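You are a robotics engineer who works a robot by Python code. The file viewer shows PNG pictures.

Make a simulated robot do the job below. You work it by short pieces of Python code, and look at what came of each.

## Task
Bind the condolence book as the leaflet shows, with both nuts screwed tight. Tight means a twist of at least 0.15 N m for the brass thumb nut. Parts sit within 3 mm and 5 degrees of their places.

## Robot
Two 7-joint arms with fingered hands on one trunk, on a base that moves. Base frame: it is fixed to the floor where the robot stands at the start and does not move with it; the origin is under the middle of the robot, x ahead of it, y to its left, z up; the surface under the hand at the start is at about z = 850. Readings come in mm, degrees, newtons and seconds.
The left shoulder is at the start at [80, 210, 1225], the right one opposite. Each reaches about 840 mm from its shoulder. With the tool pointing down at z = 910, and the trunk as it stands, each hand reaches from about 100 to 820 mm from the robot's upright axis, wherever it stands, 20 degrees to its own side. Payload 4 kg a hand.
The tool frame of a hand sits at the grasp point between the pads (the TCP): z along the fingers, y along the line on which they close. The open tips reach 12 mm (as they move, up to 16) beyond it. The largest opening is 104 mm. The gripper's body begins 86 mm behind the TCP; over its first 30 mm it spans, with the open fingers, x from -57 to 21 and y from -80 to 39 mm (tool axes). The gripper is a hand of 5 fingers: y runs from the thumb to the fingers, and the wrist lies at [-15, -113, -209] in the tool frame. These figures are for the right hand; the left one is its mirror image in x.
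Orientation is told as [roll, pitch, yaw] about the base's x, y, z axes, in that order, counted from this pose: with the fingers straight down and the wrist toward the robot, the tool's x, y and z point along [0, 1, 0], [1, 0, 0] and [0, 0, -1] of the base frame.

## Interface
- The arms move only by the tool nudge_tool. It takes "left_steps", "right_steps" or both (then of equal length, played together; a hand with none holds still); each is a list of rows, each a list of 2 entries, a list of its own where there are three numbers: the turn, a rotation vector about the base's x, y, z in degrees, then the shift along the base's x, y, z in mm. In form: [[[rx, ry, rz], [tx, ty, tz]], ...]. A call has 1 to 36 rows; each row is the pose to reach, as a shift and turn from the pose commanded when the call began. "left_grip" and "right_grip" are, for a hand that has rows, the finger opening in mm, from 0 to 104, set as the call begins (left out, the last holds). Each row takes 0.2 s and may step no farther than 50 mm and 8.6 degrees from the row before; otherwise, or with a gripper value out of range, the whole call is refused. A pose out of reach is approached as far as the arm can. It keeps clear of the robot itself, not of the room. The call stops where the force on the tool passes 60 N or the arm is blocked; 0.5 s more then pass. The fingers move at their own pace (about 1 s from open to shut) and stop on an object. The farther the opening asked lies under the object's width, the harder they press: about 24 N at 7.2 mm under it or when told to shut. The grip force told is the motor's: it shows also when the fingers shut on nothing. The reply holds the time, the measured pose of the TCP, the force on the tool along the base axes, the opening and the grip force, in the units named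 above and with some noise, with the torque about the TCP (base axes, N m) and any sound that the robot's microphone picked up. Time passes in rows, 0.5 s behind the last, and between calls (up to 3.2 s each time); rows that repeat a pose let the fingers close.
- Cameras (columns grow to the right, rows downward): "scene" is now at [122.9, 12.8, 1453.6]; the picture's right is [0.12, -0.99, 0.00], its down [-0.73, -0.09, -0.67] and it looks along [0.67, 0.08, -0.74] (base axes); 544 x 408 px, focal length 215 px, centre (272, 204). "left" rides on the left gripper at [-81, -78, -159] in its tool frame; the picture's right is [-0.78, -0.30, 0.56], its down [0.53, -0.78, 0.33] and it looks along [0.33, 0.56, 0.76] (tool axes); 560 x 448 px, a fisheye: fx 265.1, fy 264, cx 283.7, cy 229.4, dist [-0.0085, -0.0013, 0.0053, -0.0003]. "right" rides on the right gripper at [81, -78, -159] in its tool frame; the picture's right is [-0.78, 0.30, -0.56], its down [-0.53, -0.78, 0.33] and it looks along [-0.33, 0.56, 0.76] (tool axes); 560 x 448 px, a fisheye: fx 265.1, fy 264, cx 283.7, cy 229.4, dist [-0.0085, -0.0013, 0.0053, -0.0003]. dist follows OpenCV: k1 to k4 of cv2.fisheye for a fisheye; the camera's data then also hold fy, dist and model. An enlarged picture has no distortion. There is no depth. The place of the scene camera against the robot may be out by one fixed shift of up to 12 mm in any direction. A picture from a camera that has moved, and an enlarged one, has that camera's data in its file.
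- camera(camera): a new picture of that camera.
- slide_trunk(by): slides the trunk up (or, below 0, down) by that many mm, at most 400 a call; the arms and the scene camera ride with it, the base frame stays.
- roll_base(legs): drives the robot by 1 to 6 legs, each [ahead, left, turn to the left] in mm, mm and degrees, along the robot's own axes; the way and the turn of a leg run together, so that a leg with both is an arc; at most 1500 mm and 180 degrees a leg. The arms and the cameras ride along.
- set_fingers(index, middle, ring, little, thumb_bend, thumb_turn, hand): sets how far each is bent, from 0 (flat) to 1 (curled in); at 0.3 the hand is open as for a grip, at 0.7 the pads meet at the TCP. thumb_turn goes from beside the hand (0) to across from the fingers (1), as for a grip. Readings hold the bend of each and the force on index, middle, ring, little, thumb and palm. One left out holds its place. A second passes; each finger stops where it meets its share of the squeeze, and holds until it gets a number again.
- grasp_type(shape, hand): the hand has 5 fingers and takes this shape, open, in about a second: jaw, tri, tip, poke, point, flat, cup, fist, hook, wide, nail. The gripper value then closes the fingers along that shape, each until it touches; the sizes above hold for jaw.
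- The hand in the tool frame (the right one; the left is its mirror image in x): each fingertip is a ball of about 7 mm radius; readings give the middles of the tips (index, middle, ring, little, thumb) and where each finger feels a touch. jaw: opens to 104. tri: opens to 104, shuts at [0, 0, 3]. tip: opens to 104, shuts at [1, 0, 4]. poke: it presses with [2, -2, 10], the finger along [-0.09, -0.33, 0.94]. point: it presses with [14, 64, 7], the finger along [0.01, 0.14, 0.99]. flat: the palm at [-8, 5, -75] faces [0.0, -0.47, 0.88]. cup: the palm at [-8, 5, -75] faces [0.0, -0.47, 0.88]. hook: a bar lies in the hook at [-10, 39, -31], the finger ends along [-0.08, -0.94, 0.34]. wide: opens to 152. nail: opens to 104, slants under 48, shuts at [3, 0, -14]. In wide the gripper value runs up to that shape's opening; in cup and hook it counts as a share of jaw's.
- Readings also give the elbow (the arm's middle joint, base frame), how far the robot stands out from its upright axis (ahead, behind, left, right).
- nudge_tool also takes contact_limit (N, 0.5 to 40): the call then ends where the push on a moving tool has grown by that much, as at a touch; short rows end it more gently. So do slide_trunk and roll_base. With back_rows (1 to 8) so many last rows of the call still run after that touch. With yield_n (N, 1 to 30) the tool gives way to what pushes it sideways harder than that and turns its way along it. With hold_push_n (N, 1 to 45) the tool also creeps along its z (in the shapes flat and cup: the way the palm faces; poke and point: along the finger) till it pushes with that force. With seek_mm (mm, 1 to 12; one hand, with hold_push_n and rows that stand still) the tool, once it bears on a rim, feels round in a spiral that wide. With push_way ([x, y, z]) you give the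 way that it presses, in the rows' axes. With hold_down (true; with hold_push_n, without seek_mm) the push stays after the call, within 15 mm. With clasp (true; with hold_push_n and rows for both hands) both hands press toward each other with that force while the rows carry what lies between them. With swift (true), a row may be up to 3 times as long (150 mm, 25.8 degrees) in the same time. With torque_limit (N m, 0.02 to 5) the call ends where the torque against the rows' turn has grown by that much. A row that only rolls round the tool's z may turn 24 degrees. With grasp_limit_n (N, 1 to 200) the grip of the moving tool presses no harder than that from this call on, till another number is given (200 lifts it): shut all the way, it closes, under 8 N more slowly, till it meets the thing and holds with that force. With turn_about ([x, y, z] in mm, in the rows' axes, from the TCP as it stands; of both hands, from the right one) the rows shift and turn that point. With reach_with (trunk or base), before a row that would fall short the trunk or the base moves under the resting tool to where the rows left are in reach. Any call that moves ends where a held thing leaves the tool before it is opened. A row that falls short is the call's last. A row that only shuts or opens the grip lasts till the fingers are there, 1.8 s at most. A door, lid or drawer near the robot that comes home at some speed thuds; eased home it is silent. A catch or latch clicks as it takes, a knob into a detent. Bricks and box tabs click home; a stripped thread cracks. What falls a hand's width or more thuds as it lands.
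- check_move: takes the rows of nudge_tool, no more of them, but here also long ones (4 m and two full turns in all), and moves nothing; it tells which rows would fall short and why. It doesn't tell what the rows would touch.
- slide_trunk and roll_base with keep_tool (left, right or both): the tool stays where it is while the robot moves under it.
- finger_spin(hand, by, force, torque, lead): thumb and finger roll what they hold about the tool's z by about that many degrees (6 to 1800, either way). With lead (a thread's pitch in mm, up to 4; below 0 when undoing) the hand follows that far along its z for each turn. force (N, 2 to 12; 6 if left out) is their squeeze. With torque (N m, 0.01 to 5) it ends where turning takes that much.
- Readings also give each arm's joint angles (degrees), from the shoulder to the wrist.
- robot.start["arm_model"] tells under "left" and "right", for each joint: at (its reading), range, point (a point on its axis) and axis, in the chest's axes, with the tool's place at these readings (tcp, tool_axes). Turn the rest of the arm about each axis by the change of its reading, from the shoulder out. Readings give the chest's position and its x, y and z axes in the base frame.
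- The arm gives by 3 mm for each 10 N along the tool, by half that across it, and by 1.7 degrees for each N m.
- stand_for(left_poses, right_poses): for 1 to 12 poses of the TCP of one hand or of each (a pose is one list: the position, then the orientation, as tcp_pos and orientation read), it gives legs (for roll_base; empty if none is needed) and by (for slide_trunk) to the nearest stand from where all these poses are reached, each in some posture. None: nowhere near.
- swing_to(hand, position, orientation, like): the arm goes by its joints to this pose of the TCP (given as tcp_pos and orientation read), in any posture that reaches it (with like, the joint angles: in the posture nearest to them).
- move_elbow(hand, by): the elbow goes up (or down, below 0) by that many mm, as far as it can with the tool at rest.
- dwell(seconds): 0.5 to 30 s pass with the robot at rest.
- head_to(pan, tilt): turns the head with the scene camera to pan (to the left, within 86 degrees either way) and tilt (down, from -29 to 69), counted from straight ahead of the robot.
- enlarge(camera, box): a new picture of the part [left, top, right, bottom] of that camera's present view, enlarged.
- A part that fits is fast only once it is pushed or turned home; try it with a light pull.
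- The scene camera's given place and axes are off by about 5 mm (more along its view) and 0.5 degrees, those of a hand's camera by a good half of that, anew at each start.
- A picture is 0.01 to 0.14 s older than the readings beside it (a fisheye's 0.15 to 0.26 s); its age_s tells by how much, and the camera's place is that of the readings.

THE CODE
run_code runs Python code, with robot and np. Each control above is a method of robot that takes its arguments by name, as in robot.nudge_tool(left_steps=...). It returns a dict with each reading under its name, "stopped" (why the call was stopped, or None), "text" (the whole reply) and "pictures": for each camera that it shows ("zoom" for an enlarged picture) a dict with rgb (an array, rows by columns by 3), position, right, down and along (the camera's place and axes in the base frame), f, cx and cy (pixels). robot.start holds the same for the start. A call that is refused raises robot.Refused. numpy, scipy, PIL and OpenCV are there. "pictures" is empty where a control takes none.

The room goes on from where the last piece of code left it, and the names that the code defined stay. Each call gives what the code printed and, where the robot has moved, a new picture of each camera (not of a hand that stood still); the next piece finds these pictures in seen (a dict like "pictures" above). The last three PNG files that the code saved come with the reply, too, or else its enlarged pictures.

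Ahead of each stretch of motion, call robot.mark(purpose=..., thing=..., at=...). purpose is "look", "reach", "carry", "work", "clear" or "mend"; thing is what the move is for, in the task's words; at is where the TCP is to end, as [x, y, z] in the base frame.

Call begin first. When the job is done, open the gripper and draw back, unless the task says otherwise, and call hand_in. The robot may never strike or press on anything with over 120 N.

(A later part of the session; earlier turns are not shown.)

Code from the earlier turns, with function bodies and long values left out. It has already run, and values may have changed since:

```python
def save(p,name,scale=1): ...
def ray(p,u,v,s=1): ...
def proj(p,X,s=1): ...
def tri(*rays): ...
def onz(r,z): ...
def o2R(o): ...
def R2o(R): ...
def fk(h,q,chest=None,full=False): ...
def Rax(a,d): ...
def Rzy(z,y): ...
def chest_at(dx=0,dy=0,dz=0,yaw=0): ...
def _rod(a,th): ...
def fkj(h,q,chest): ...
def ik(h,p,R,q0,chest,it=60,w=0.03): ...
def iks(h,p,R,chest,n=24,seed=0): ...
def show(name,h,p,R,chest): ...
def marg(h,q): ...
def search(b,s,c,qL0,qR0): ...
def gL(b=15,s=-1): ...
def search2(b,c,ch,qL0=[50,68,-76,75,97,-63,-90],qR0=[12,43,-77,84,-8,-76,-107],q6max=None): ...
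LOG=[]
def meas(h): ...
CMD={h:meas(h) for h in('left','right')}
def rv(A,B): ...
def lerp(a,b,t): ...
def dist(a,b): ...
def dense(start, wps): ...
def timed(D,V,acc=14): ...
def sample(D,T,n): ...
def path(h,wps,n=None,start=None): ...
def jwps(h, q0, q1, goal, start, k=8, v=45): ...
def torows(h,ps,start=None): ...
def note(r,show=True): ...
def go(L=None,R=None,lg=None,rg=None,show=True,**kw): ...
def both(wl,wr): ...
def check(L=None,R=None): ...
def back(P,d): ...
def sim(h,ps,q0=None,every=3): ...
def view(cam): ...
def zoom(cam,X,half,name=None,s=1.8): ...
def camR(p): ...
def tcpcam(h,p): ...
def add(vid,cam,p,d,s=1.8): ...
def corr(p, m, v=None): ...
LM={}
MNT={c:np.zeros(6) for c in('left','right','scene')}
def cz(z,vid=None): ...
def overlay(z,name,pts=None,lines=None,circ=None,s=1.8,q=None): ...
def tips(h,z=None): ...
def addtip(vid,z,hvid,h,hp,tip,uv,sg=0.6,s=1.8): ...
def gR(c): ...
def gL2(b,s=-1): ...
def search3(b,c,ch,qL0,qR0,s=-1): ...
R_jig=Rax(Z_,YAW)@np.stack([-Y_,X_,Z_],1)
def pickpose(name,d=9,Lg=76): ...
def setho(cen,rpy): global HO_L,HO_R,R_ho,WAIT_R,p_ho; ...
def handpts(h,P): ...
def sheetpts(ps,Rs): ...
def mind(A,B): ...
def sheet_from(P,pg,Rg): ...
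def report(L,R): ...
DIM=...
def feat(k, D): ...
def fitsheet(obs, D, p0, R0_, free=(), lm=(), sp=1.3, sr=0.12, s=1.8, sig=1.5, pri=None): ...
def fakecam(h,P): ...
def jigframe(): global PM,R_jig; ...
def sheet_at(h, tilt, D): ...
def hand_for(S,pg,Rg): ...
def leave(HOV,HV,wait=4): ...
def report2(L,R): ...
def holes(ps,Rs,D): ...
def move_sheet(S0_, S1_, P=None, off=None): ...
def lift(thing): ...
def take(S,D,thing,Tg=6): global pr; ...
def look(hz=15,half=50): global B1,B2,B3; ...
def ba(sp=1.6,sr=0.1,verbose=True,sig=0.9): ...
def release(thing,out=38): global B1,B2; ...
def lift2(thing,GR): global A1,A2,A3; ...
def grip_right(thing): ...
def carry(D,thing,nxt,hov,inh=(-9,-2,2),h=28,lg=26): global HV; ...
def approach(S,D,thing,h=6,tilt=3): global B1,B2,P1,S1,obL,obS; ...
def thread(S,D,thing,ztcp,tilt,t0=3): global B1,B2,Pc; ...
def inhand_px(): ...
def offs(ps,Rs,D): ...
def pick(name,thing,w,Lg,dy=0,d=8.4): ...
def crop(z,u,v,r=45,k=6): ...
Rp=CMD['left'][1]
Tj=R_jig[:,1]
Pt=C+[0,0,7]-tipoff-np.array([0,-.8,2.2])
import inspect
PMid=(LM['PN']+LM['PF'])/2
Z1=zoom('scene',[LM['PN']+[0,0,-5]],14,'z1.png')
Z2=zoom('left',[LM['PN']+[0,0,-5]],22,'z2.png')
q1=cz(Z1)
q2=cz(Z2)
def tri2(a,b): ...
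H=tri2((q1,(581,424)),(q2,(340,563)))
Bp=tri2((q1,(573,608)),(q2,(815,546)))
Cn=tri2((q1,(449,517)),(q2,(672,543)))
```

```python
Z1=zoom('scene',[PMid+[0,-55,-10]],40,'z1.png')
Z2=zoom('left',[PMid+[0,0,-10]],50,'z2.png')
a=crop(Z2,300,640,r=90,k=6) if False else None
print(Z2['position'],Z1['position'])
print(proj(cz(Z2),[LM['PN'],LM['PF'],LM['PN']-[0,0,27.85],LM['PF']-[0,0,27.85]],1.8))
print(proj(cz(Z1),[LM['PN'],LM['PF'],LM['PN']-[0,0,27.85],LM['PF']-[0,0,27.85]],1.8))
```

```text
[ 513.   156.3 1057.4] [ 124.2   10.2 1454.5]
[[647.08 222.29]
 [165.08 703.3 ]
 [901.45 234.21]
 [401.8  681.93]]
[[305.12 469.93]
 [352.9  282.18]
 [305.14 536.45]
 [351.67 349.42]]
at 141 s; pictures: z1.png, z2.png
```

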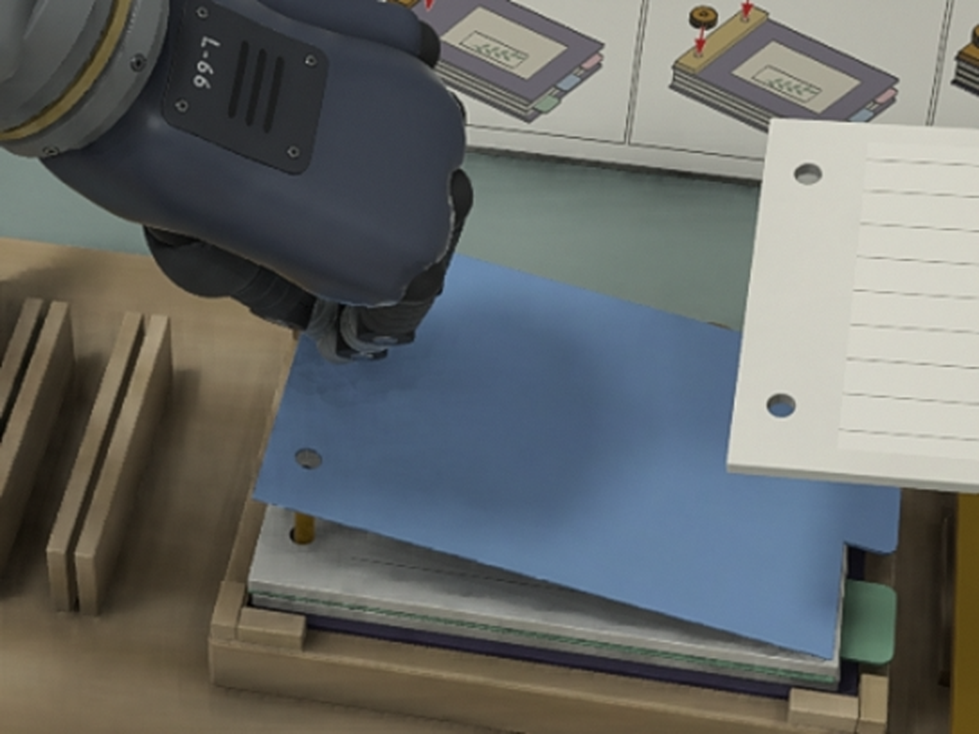

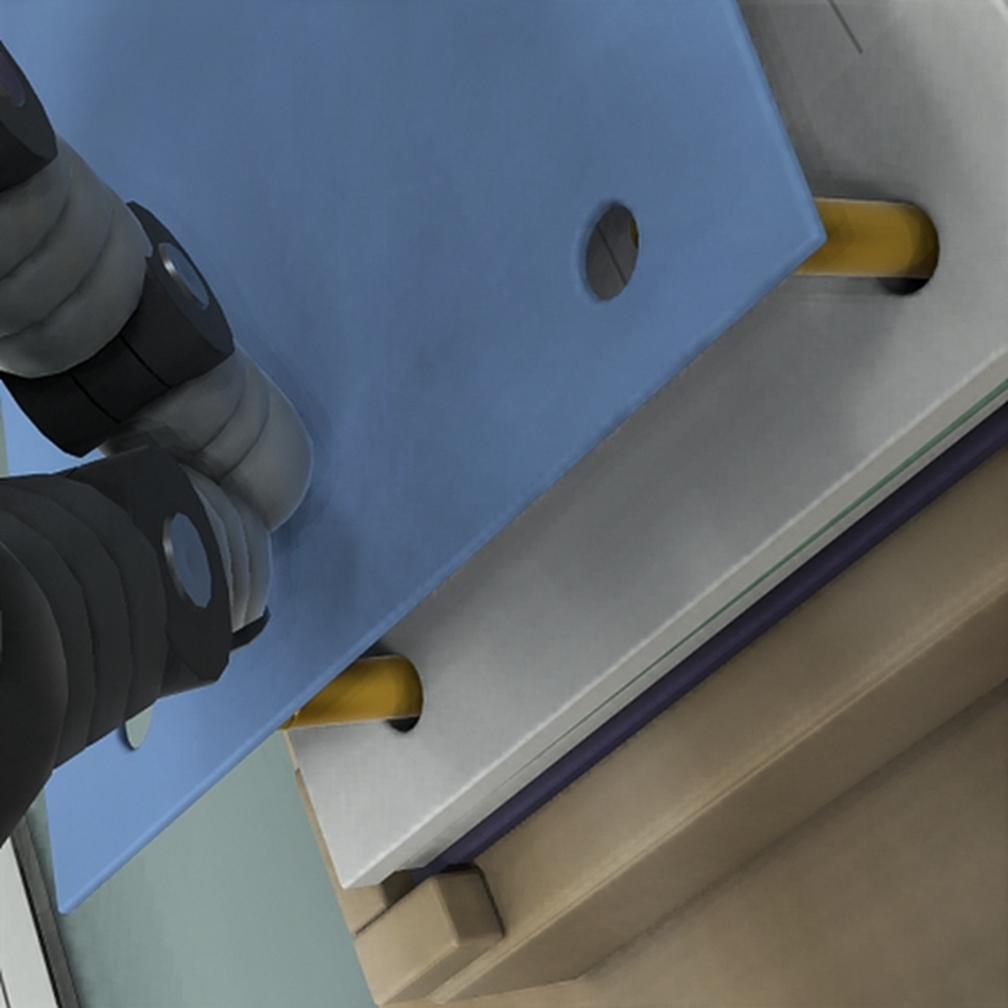

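```python
LM['fN']=LM['PN']-[0,0,27.85];LM['fF']=LM['PF']-[0,0,27.85]
obb=[(Z1,{'hbu':(308,459),'sbu':(252,497),'fbu':(832,657),'fN':(305,536)}),(Z2,{'hbu':(606,249),'sbu':(821,241),'stu':(60,911),'fN':(907,240),'fF':(401,686)})]
D=DIM['div'];S0=sheet_at(1.2,10.6,D)
ps,Rs,d,V=fitsheet(obb,D,*S0);holes(ps,Rs,D)
ps2,Rs2,d2,V2=fitsheet(obb,D,*S0,free=('W','hL'));holes(ps2,Rs2,d2)
q=corr(Z2,MNT['left'],V['left']);t=np.linspace(0,2*np.pi,40);cir=lambda c,r,R=np.eye(3):c+r*(np.outer(np.cos(t),R[:,0])+np.outer(np.sin(t),R[:,1]))
overlay(Z2,'o.png',lines=[cir(LM['PN'],2.2),cir(LM['PF'],2.2),cir(LM['fN'],3),cir(LM['fF'],3),cir(ps+Rs@feat('hbu',D),3.8,Rs),cir(ps+Rs@feat('htu',D),3.8,Rs)],q=q)
```

```text
rms 0.87 [] {}
   left [ 0.43 -1.13 -0.61  0.    0.04  0.11]
   scene [-0.34 -0.02  0.69 -0.01 -0.   -0.  ]
PN hole - post (L,T,up) [0.08 3.25 0.79]
PF hole - post (L,T,up) [1.87 3.22 0.08]
sheet turn about L,T,N [-0.39  9.62 -1.4 ]
rms 0.7 [] {'W': np.float64(112.25), 'hL': np.float64(12.09)}
   left [ 0.34 -0.96 -0.4  -0.01  0.05  0.1 ]
   scene [-0.22 -0.09  0.5   0.   -0.   -0.02]
PN hole - post (L,T,up) [0.44 3.56 0.42]
PF hole - post (L,T,up) [ 2.19  3.53 -0.18]
sheet turn about L,T,N [-0.31  9.73 -1.37]
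at 141 s; pictures: o.png
```

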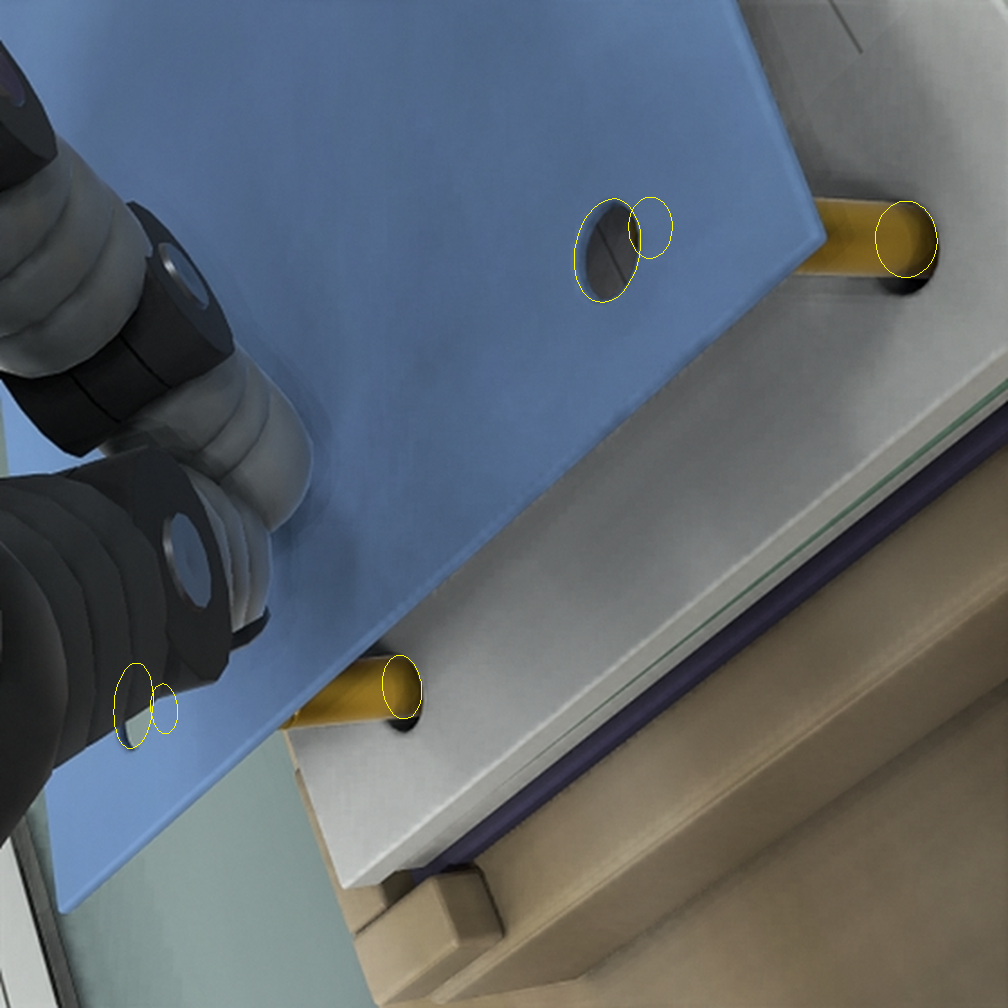

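```python
Lj=R_jig[:,0];dv=-1.1*Lj-3.5*Tj
robot.mark(purpose='mend',thing='blue divider',at=[float(x) for x in Pt+dv])
r=go([(Pt+[0,0,2.5],Rp),(Pt+[0,0,.8],Rp)],show=False);print(r['left_contact_force'],meas('left')[0])
p0=Pt+[0,0,.8]
rows=[(p0,Rp)]*2+[(p0+dv*k/6,Rp) for k in range(1,7)]
r=go(rows,hold_push_n=2.5,push_way=[0,0,-1],show=False);print(r['text'][:1500])
m=meas('left')[0];print(m-p0)
Z1=zoom('scene',[PMid+[0,-55,-10]],40,'z1.png')
Z2=zoom('left',[PMid+[0,0,-10]],50,'z2.png')
```

```text
[0.9, 0.2, 0.5] [646.8  67.6 942.2]
time: 143.7
left_tcp_pos: [643.6, 66.5, 941.3]
left_orientation: [25.0, 0.0, -94.5]
left_contact_force: [-0.3, -0.9, 3.8]
left_torque: [-0.05, 0.0, 0.05]
left_width: 0.1
left_grip_force: 23.8
left_shape: tip
left_bend: [0.7, 1.0, 1.0, 1.0, 0.7, 1.0]
left_finger forces: [0.0, 0.1, 0.0, 0.1, 0.0, 0.0]
left_fingertips: [[-2.3, 4.1, 4.7], [7.7, -1.7, -58.0], [25.2, -3.9, -66.0], [36.5, -5.8, -71.5], [5.3, -2.8, 1.9]]
left_joint angles: [21.1, 60.5, -53.5, 58.9, 75.3, -68.2, -82.7]
left_elbow: [314.0, 317.8, 1065.7]
right_tcp_pos: [635.4, -196.6, 992.0]
right_orientation: [100.8, 78.9, 3.9]
right_contact_force: [-0.1, 0.9, 0.7]
right_torque: [-0.03, 0.05, -0.02]
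right_width: 0.0
right_grip_force: 24.1
right_shape: jaw
right_bend: [0.71, 0.7, 0.71, 0.71, 0.68, 1.0]
right_finger forces: [14.6, 3.6, 1.8, 0.3, 19.6, 0.0]
right_fingertips: [[7.6, 4.4, 3.3], [-9.8, 6.2, 3.2], [-26.9, 5.6, -2.8], [-41.6, 3.2, -13.2], [0.4, -9.6, 2.2]]
right_touch: [[8.0, 0.8, 3.8], [-9.8, 0.9, 3.7], [-26.8, -0.5, -0.7], -, [1.5, -4.4, 2.0]]
right_joint angles: [27.7, 55.2, -16.3, 43.3, 69.6, -95.4, 81.6]
right_elbow: [286.7, -324.8, 1037.8]
left joints allow a turn about the tool's z of: [100.0, -240.0]
trunk travel left (down, up): [-600.0, 240.0]
robot x, y, heading: [-5.3, 5.2, -0.1]
stands out: [676.0, 270.0, 391.0, 459.0]
chest position: [4.8, -1.8, 1226.7]
chest axes: [[1.0, 0.0, -0.0033], [0.0, 1.0, 0.0006], [0.0033, -0.0006, 1.0]]
head pan, tilt: [6.9, 47.5]
[-3.57 -1.32  1.3 ]
at 144 s; pictures: scene, left, z1.png, z2.png
```

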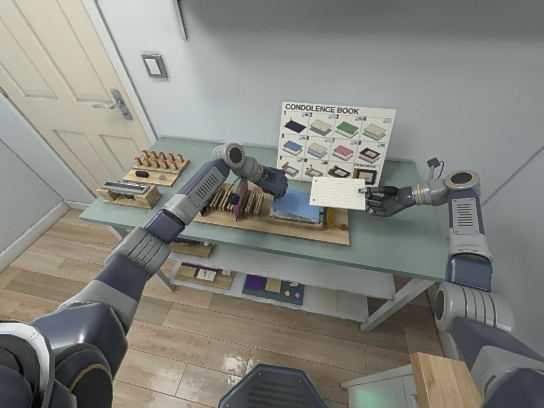

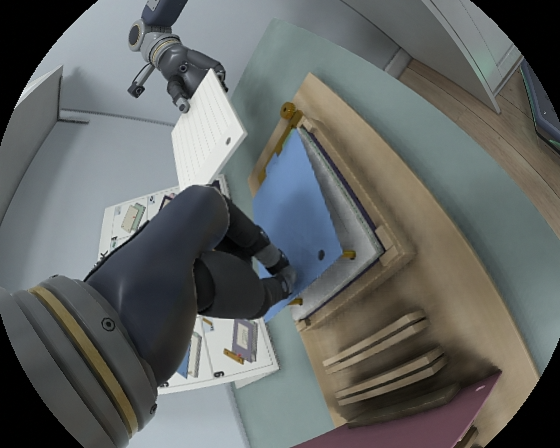

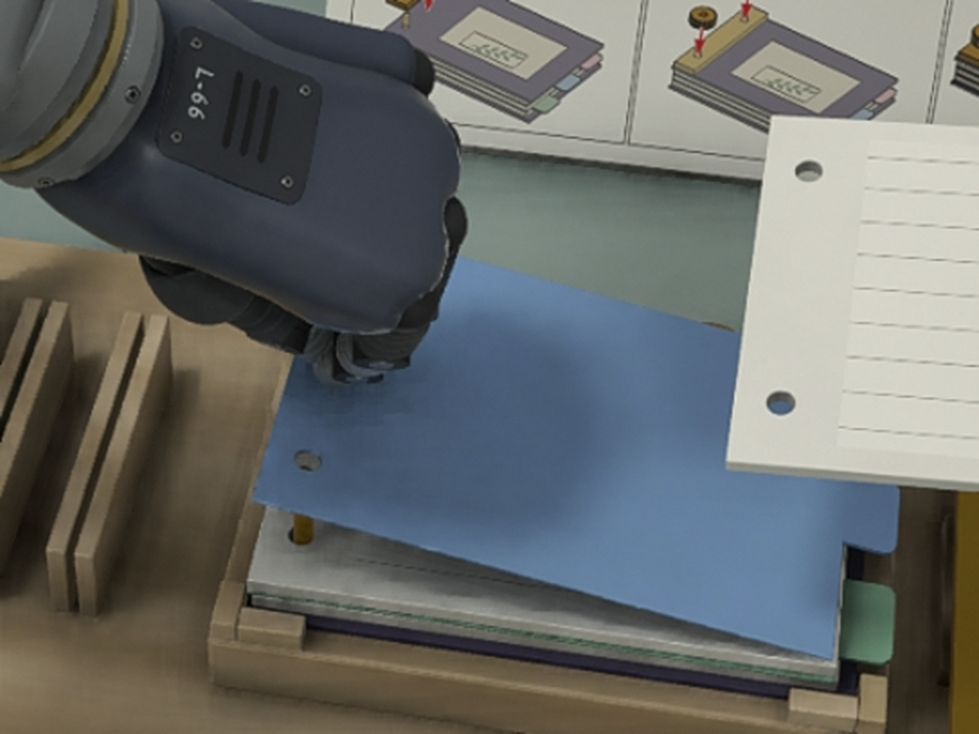

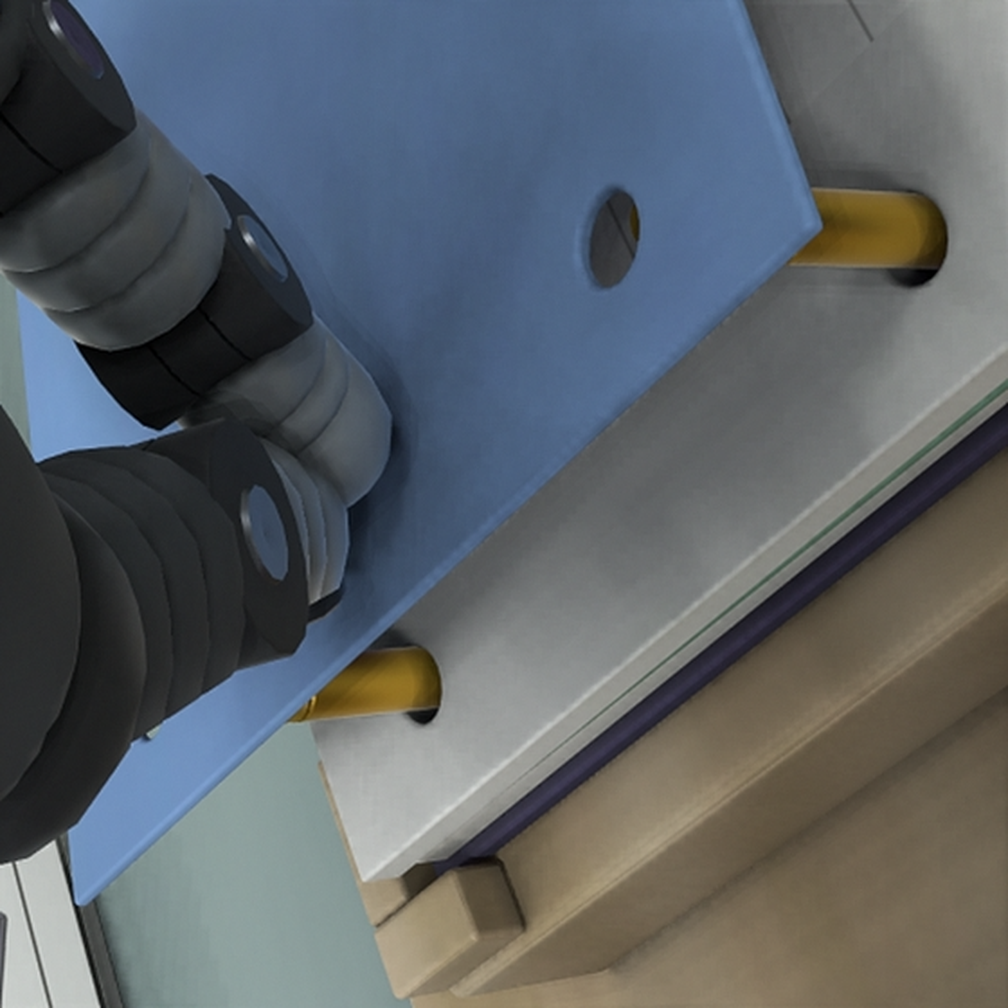

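```python
print(Z2['position'],Z2['age_s'] if 'age_s' in Z2 else '')
obb=[(Z1,{'hbu':(307,461),'sbu':(253,499),'fbu':(832,657),'fN':(304,536)}),(Z2,{'hbu':(607,237),'sbu':(817,230),'stu':(78,901),'fN':(914,231),'fF':(419,679)})]
ps,Rs,d,V=fitsheet(obb,D,*S0);holes(ps,Rs,D)
print(corr(Z2,MNT['left'],V['left'])['position'], q['position'])
for r in LOG[-12:]: print(r.get('time'),r.get('left_tcp_pos'),r.get('left_contact_force'),r.get('left_torque'),r.get('left_finger forces'),r.get('stopped'))
```

```text
[ 507.9  156.1 1050.4] 0.231
rms 1.03 [] {}
   left [ 2.31 -0.82 -0.82  0.02  0.04  0.11]
   scene [-0.51 -0.02  0.82 -0.02 -0.    0.  ]
PN hole - post (L,T,up) [0.35 2.81 0.31]
PF hole - post (L,T,up) [ 2.19  2.77 -0.36]
sheet turn about L,T,N [-0.36  9.22 -1.44]
[ 510.68  154.71 1048.56] [ 513.89  154.61 1055.77]
119.2 [463.5, 32.7, 1127.9] [-0.2, 0.8, -0.4] [-0.02, 0.0, -0.01] [25.4, 0.0, 0.0, 0.0, 25.7, 0.0] None
121.5 [463.5, 32.3, 1127.7] [0.3, -0.8, -2.0] [-0.02, -0.02, 0.0] [23.9, 0.0, 0.0, 0.1, 24.0, 0.0] None
126.8 [655.1, 195.2, 1034.3] [-0.1, 0.1, 0.0] [0.02, 0.03, -0.05] [0.1, 0.0, 0.0, 0.0, 0.0, 0.0] None
128.6 [654.5, 194.4, 1034.2] [0.2, -0.1, 1.3] [0.01, -0.01, -0.01] [0.0, 0.1, 0.0, 0.1, 0.1, 0.0] None
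131.2 [654.0, 194.3, 1032.5] [-1.1, -0.3, 1.1] [-0.03, -0.02, -0.03] [0.0, 0.0, 0.0, 0.0, 0.0, 0.0] None
133.4 [654.0, 194.0, 1032.5] [0.5, 0.6, 0.1] [0.03, 0.04, -0.01] [0.0, 0.1, 0.1, 0.0, 0.0, 0.0] None
136.5 [572.0, 49.4, 927.1] [-0.8, 0.2, -0.4] [0.01, 0.02, -0.02] [0.0, 0.1, 0.0, 0.0, 0.1, 0.0] None
137.8 [577.1, 50.0, 927.4] [-0.3, 0.1, 0.1] [0.01, 0.0, 0.0] [0.0, 0.1, 0.1, 0.0, 0.0, 0.0] None
138.9 [581.0, 49.3, 927.5] [0.4, 0.0, -0.9] [-0.01, 0.01, 0.0] [0.0, 0.0, 0.0, 0.0, 0.1, 0.0] None
141.2 [649.3, 67.5, 946.8] [-0.4, -0.3, 0.1] [0.02, 0.0, -0.01] [0.1, 0.0, 0.1, 0.0, 0.0, 0.1] None
141.9 [646.8, 67.6, 942.2] [0.9, 0.2, 0.5] [0.04, -0.03, 0.02] [0.0, 0.0, 0.1, 0.0, 0.1, 0.0] None
143.7 [643.6, 66.5, 941.3] [-0.3, -0.9, 3.8] [-0.05, 0.0, 0.05] [0.0, 0.1, 0.0, 0.1, 0.0, 0.0] None
at 144 s; pictures: none, as the robot has not moved
```

```python
dv=-1.2*Lj-3.1*Tj
p0=np.array([643.7,69.0,937.0]);CMD['left']=(p0,Rp)
robot.mark(purpose='mend',thing='blue divider',at=[float(x) for x in p0+dv])
rows=[(p0+dv*k/6,Rp) for k in range(1,7)]
r=go(rows,hold_push_n=2.5,push_way=[0,0,-1],show=False);print(r['text'][:330])
Z1=zoom('scene',[PMid+[0,-55,-10]],40,'z1.png')
Z2=zoom('left',[PMid+[0,0,-10]],50,'z2.png');print(Z2['position'])
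```

```text
time: 145.1
left_tcp_pos: [641.3, 68.5, 941.2]
left_orientation: [24.9, -0.2, -94.5]
left_contact_force: [-0.3, -1.0, 3.4]
left_torque: [-0.05, 0.01, -0.01]
left_width: 0.1
left_grip_force: 23.9
left_shape: tip
left_bend: [0.7, 1.0, 1.0, 1.0, 0.7, 1.0]
left_finger forces: [0.0, 0.0, 0.0, 0.0, 0.1, 0.1]
left_fingertips: [[-2.3, 4
[ 506.   157.9 1051.3]
at 145 s; pictures: scene, left, z1.png, z2.png
```

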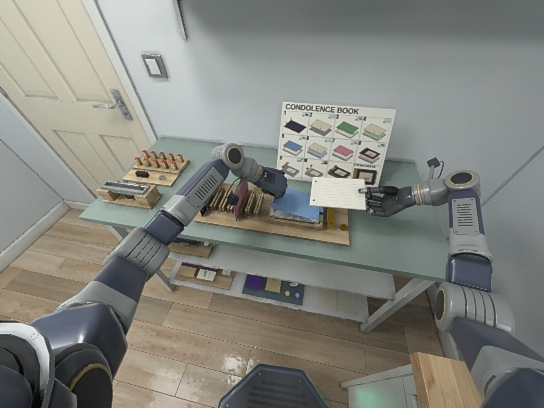

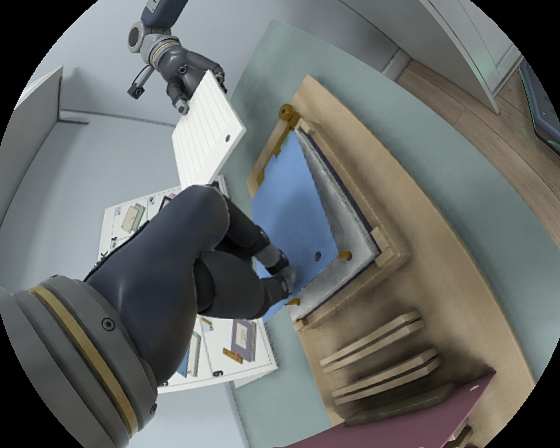

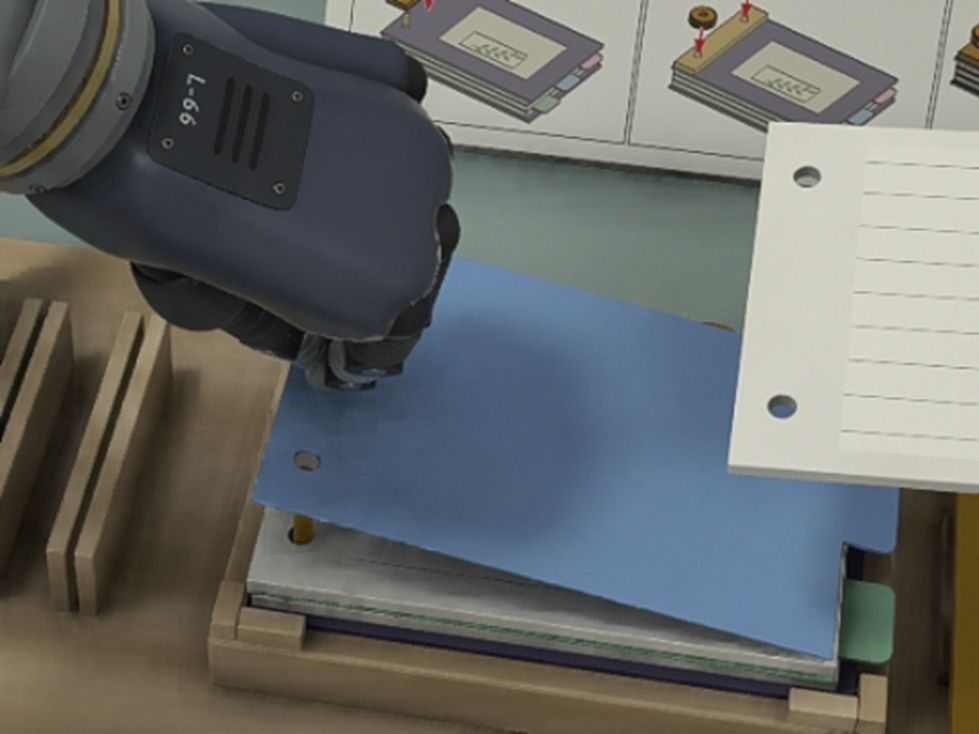

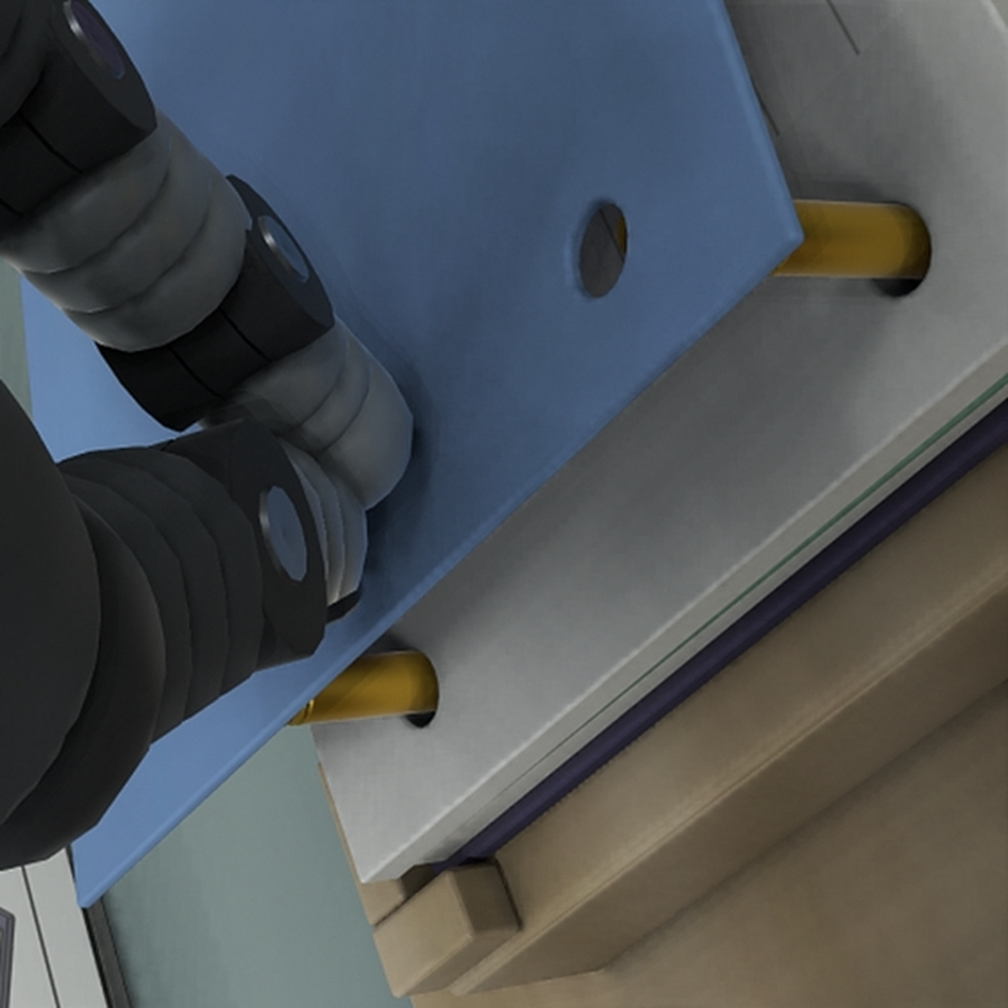

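```python
obb=[(Z1,{'hbu':(307,461),'sbu':(252,499),'fbu':(832,657),'fN':(304,536)}),(Z2,{'hbu':(599,247),'sbu':(798,240),'stu':(83,905),'fN':(898,242),'fF':(417,682)})]
ps,Rs,d,V=fitsheet(obb,D,*S0);holes(ps,Rs,D)
def tipmap(z,V,h='left'):
    q=corr(z,MNT[h],V[h]);Rc=np.stack([q['right'],q['down'],q['along']],1);z0=cz(z);Rc0=np.stack([z0['right'],z0['down'],z0['along']],1)
    T=tips(h,z);return q['position']+(T-z0['position'])@Rc0@Rc.T,q
T,q=tipmap(Z2,V);print(T[[0,4]]);print('in sheet frame',(T[[0,4]]-ps)@Rs)
overlay(Z2,'o.png',circ=[(T[0],7),(T[4],7)],lines=[cir(LM['PN'],2.2),cir(ps+Rs@feat('hbu',D),3.8,Rs)],q=q)
```

```text
rms 0.62 [] {}
   left [ 0.71 -0.57 -0.88  0.01  0.03  0.04]
   scene [-0.37 -0.03  0.51 -0.01 -0.   -0.01]
PN hole - post (L,T,up) [0.28 2.61 0.25]
PF hole - post (L,T,up) [ 1.68  2.58 -0.53]
sheet turn about L,T,N [-0.47  9.62 -1.11]
[[640.2   64.25 935.33]
 [646.44  70.7  941.05]]
in sheet frame [[12.92 -9.26  7.5 ]
 [ 5.07 -3.69 12.03]]
at 145 s; pictures: o.png
```

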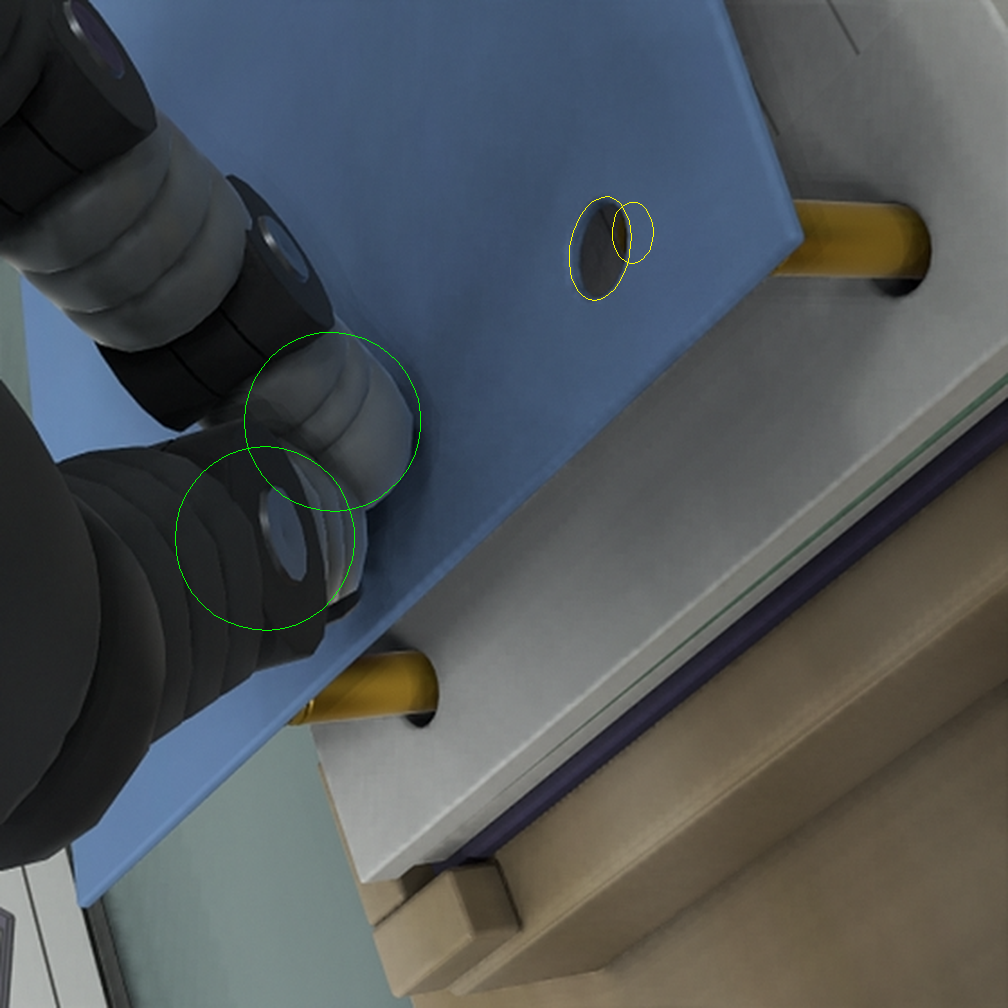

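```python
tipnow=T[0].copy();pc=np.array([641.0,69.2,938.0]);CMD['left']=(pc,Rp)
tipoff=tipnow-[0,0,1]-pc   # ball centre minus commanded TCP, unloaded
tgt=ps+Rs@[15,D['W']/2+7+3.5,2.0];pt=tgt-tipoff;print(tgt,pt)
robot.mark(purpose='mend',thing='blue divider',at=[float(x) for x in pt])
L=path('left',[(pc+[2,0,9],Rp,8,4),(pt+[0,0,13],Rp,25,5),(pt,Rp,7)])
r=go(L+[L[-1]]*1,show=False);print(len(L),r['stopped'],r['left_contact_force'],r['left_finger forces'],meas('left')[0])
Z1=zoom('scene',[PMid+[0,-55,-10]],40,'z1.png')
Z2=zoom('left',[PMid+[15,0,-10]],80,'z2.png');print(Z2['position'])
```

```text
[715.54  56.29 928.81] [716.34  61.24 932.49]
7 None [-0.2, 0.5, -0.1] [0.1, 0.1, 0.0, 0.0, 0.0, 0.0] [716.3  61.4 934.9]
[ 582.6  150.7 1044. ]
at 147 s; pictures: scene, left, z1.png, z2.png
```

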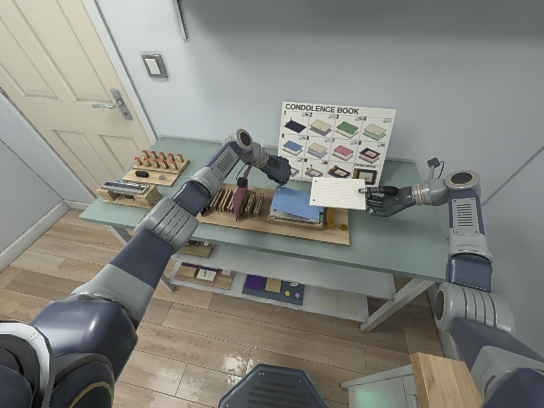

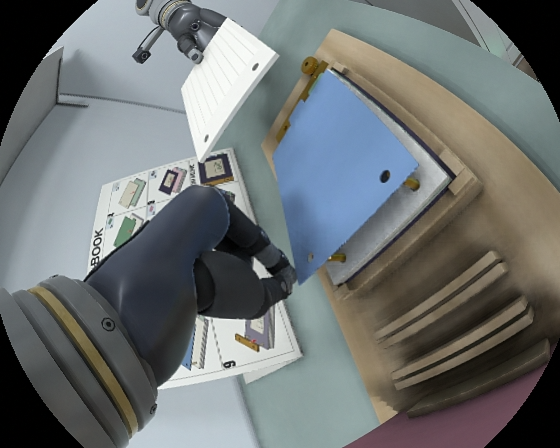

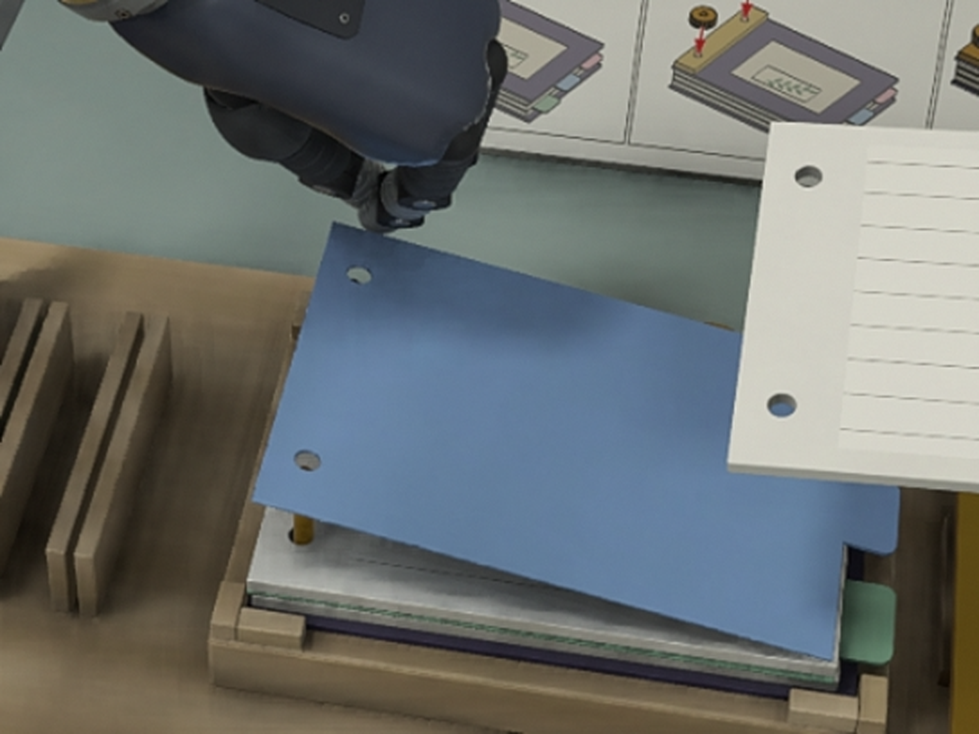

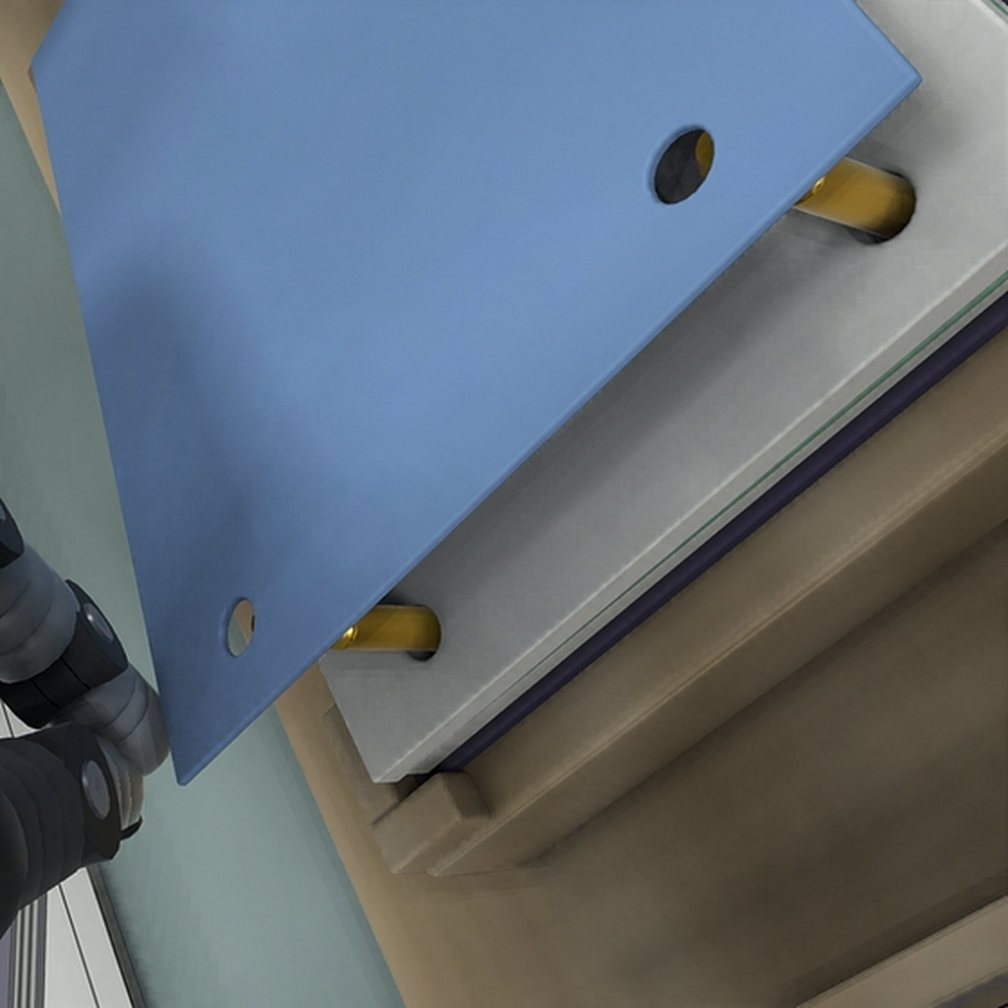

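```python
obb=[(Z1,{'hbu':(307,461),'htu':(358,274),'sbu':(252,499),'stu':(332,222),'fbu':(832,657),'fN':(304,536)}),(Z2,{'hbu':(680,164),'htu':(238,627),'sbu':(918,76),'stu':(181,784),'fN':(885,204),'fF':(423,628)})]
ps,Rs,d,V=fitsheet(obb,D,*S0);holes(ps,Rs,D)
T,q=tipmap(Z2,V);print(T[[0,4]]);print('in sheet frame',(T[[0,4]]-ps)@Rs)
qs=corr(Z1,MNT['scene'],V['scene'])
overlay(Z2,'o.png',circ=[(T[0],7),(T[4],7)],lines=[cir(LM['PN'],2.2),cir(LM['PF'],2.2),cir(ps+Rs@feat('hbu',D),3.8,Rs),cir(ps+Rs@feat('htu',D),3.8,Rs)],q=q)
overlay(Z1,'o1.png',circ=[(T[0],7)],lines=[cir(LM['PN'],2.2),cir(LM['PF'],2.2)],q=qs)
```

```text
rms 0.89 [] {}
   left [-1.48 -0.74  0.1  -0.02  0.05  0.08]
   scene [-0.09 -0.26  0.48 -0.01  0.   -0.03]
PN hole - post (L,T,up) [0.8  3.23 0.29]
PF hole - post (L,T,up) [ 1.86  3.21 -0.12]
sheet turn about L,T,N [-0.2  10.11 -0.83]
[[714.44  58.39 929.07]
 [720.7   63.62 934.3 ]]
in sheet frame [[13.03 64.63  1.37]
 [ 6.45 70.4   5.54]]
at 147 s; pictures: o.png, o1.png
```

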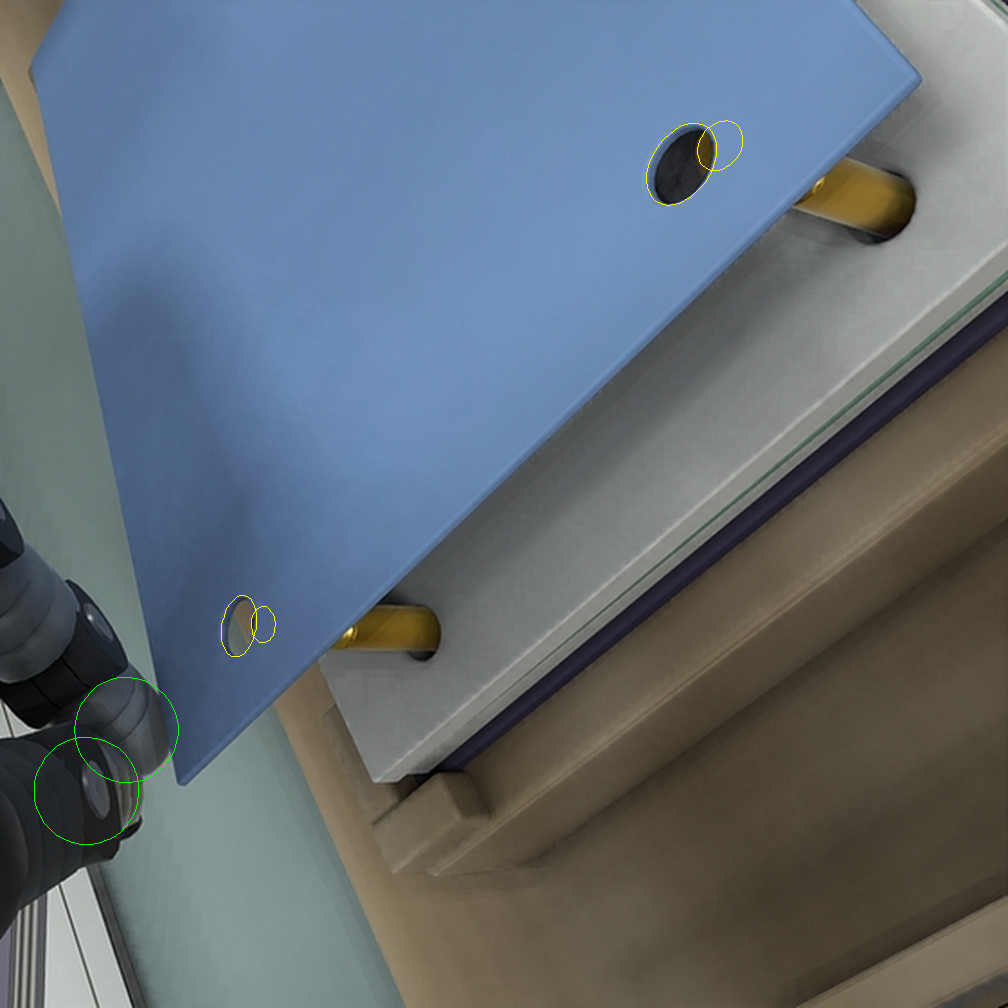

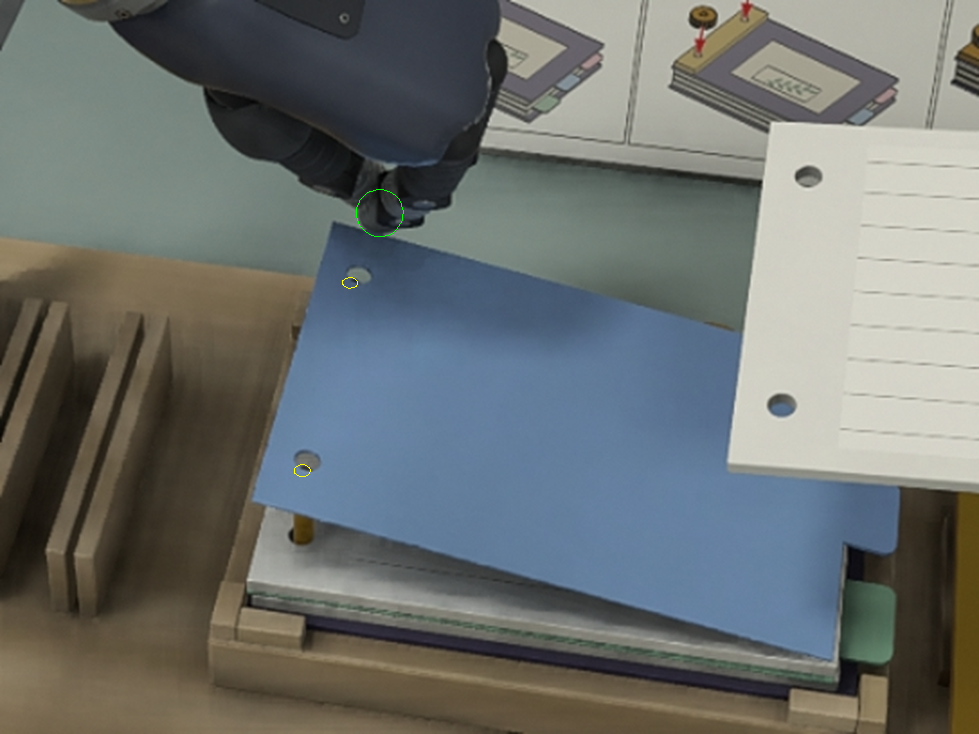

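```python
p0=CMD['left'][0];a=p0-2.2*Tj;b=a-2.9*Tj-2.6*Lj+[0,0,.4]
robot.mark(purpose='mend',thing='blue divider',at=[float(x) for x in b])
rows=[(p0-1.2*Tj,Rp),(a,Rp)]+[(a+(b-a)*k/5,Rp) for k in range(1,6)]
r=go(rows,show=False);print(r['stopped'],r['left_contact_force'],r['left_finger forces'],meas('left')[0],[k for k in r if k not in robot.start])
Z1=zoom('scene',[PMid+[0,-55,-10]],40,'z1.png')
Z2=zoom('left',[PMid+[15,0,-10]],80,'z2.png');print(Z2['position'])
```

```text
None [-0.8, 0.1, -0.1] [0.0, 0.0, 0.1, 0.0, 0.1, 0.1] [709.8  65.  935.5] ['right_touch', "left joints allow a turn about the tool's z of"]
[ 575.3  153.2 1046.5]
at 149 s; pictures: scene, left, z1.png, z2.png
```

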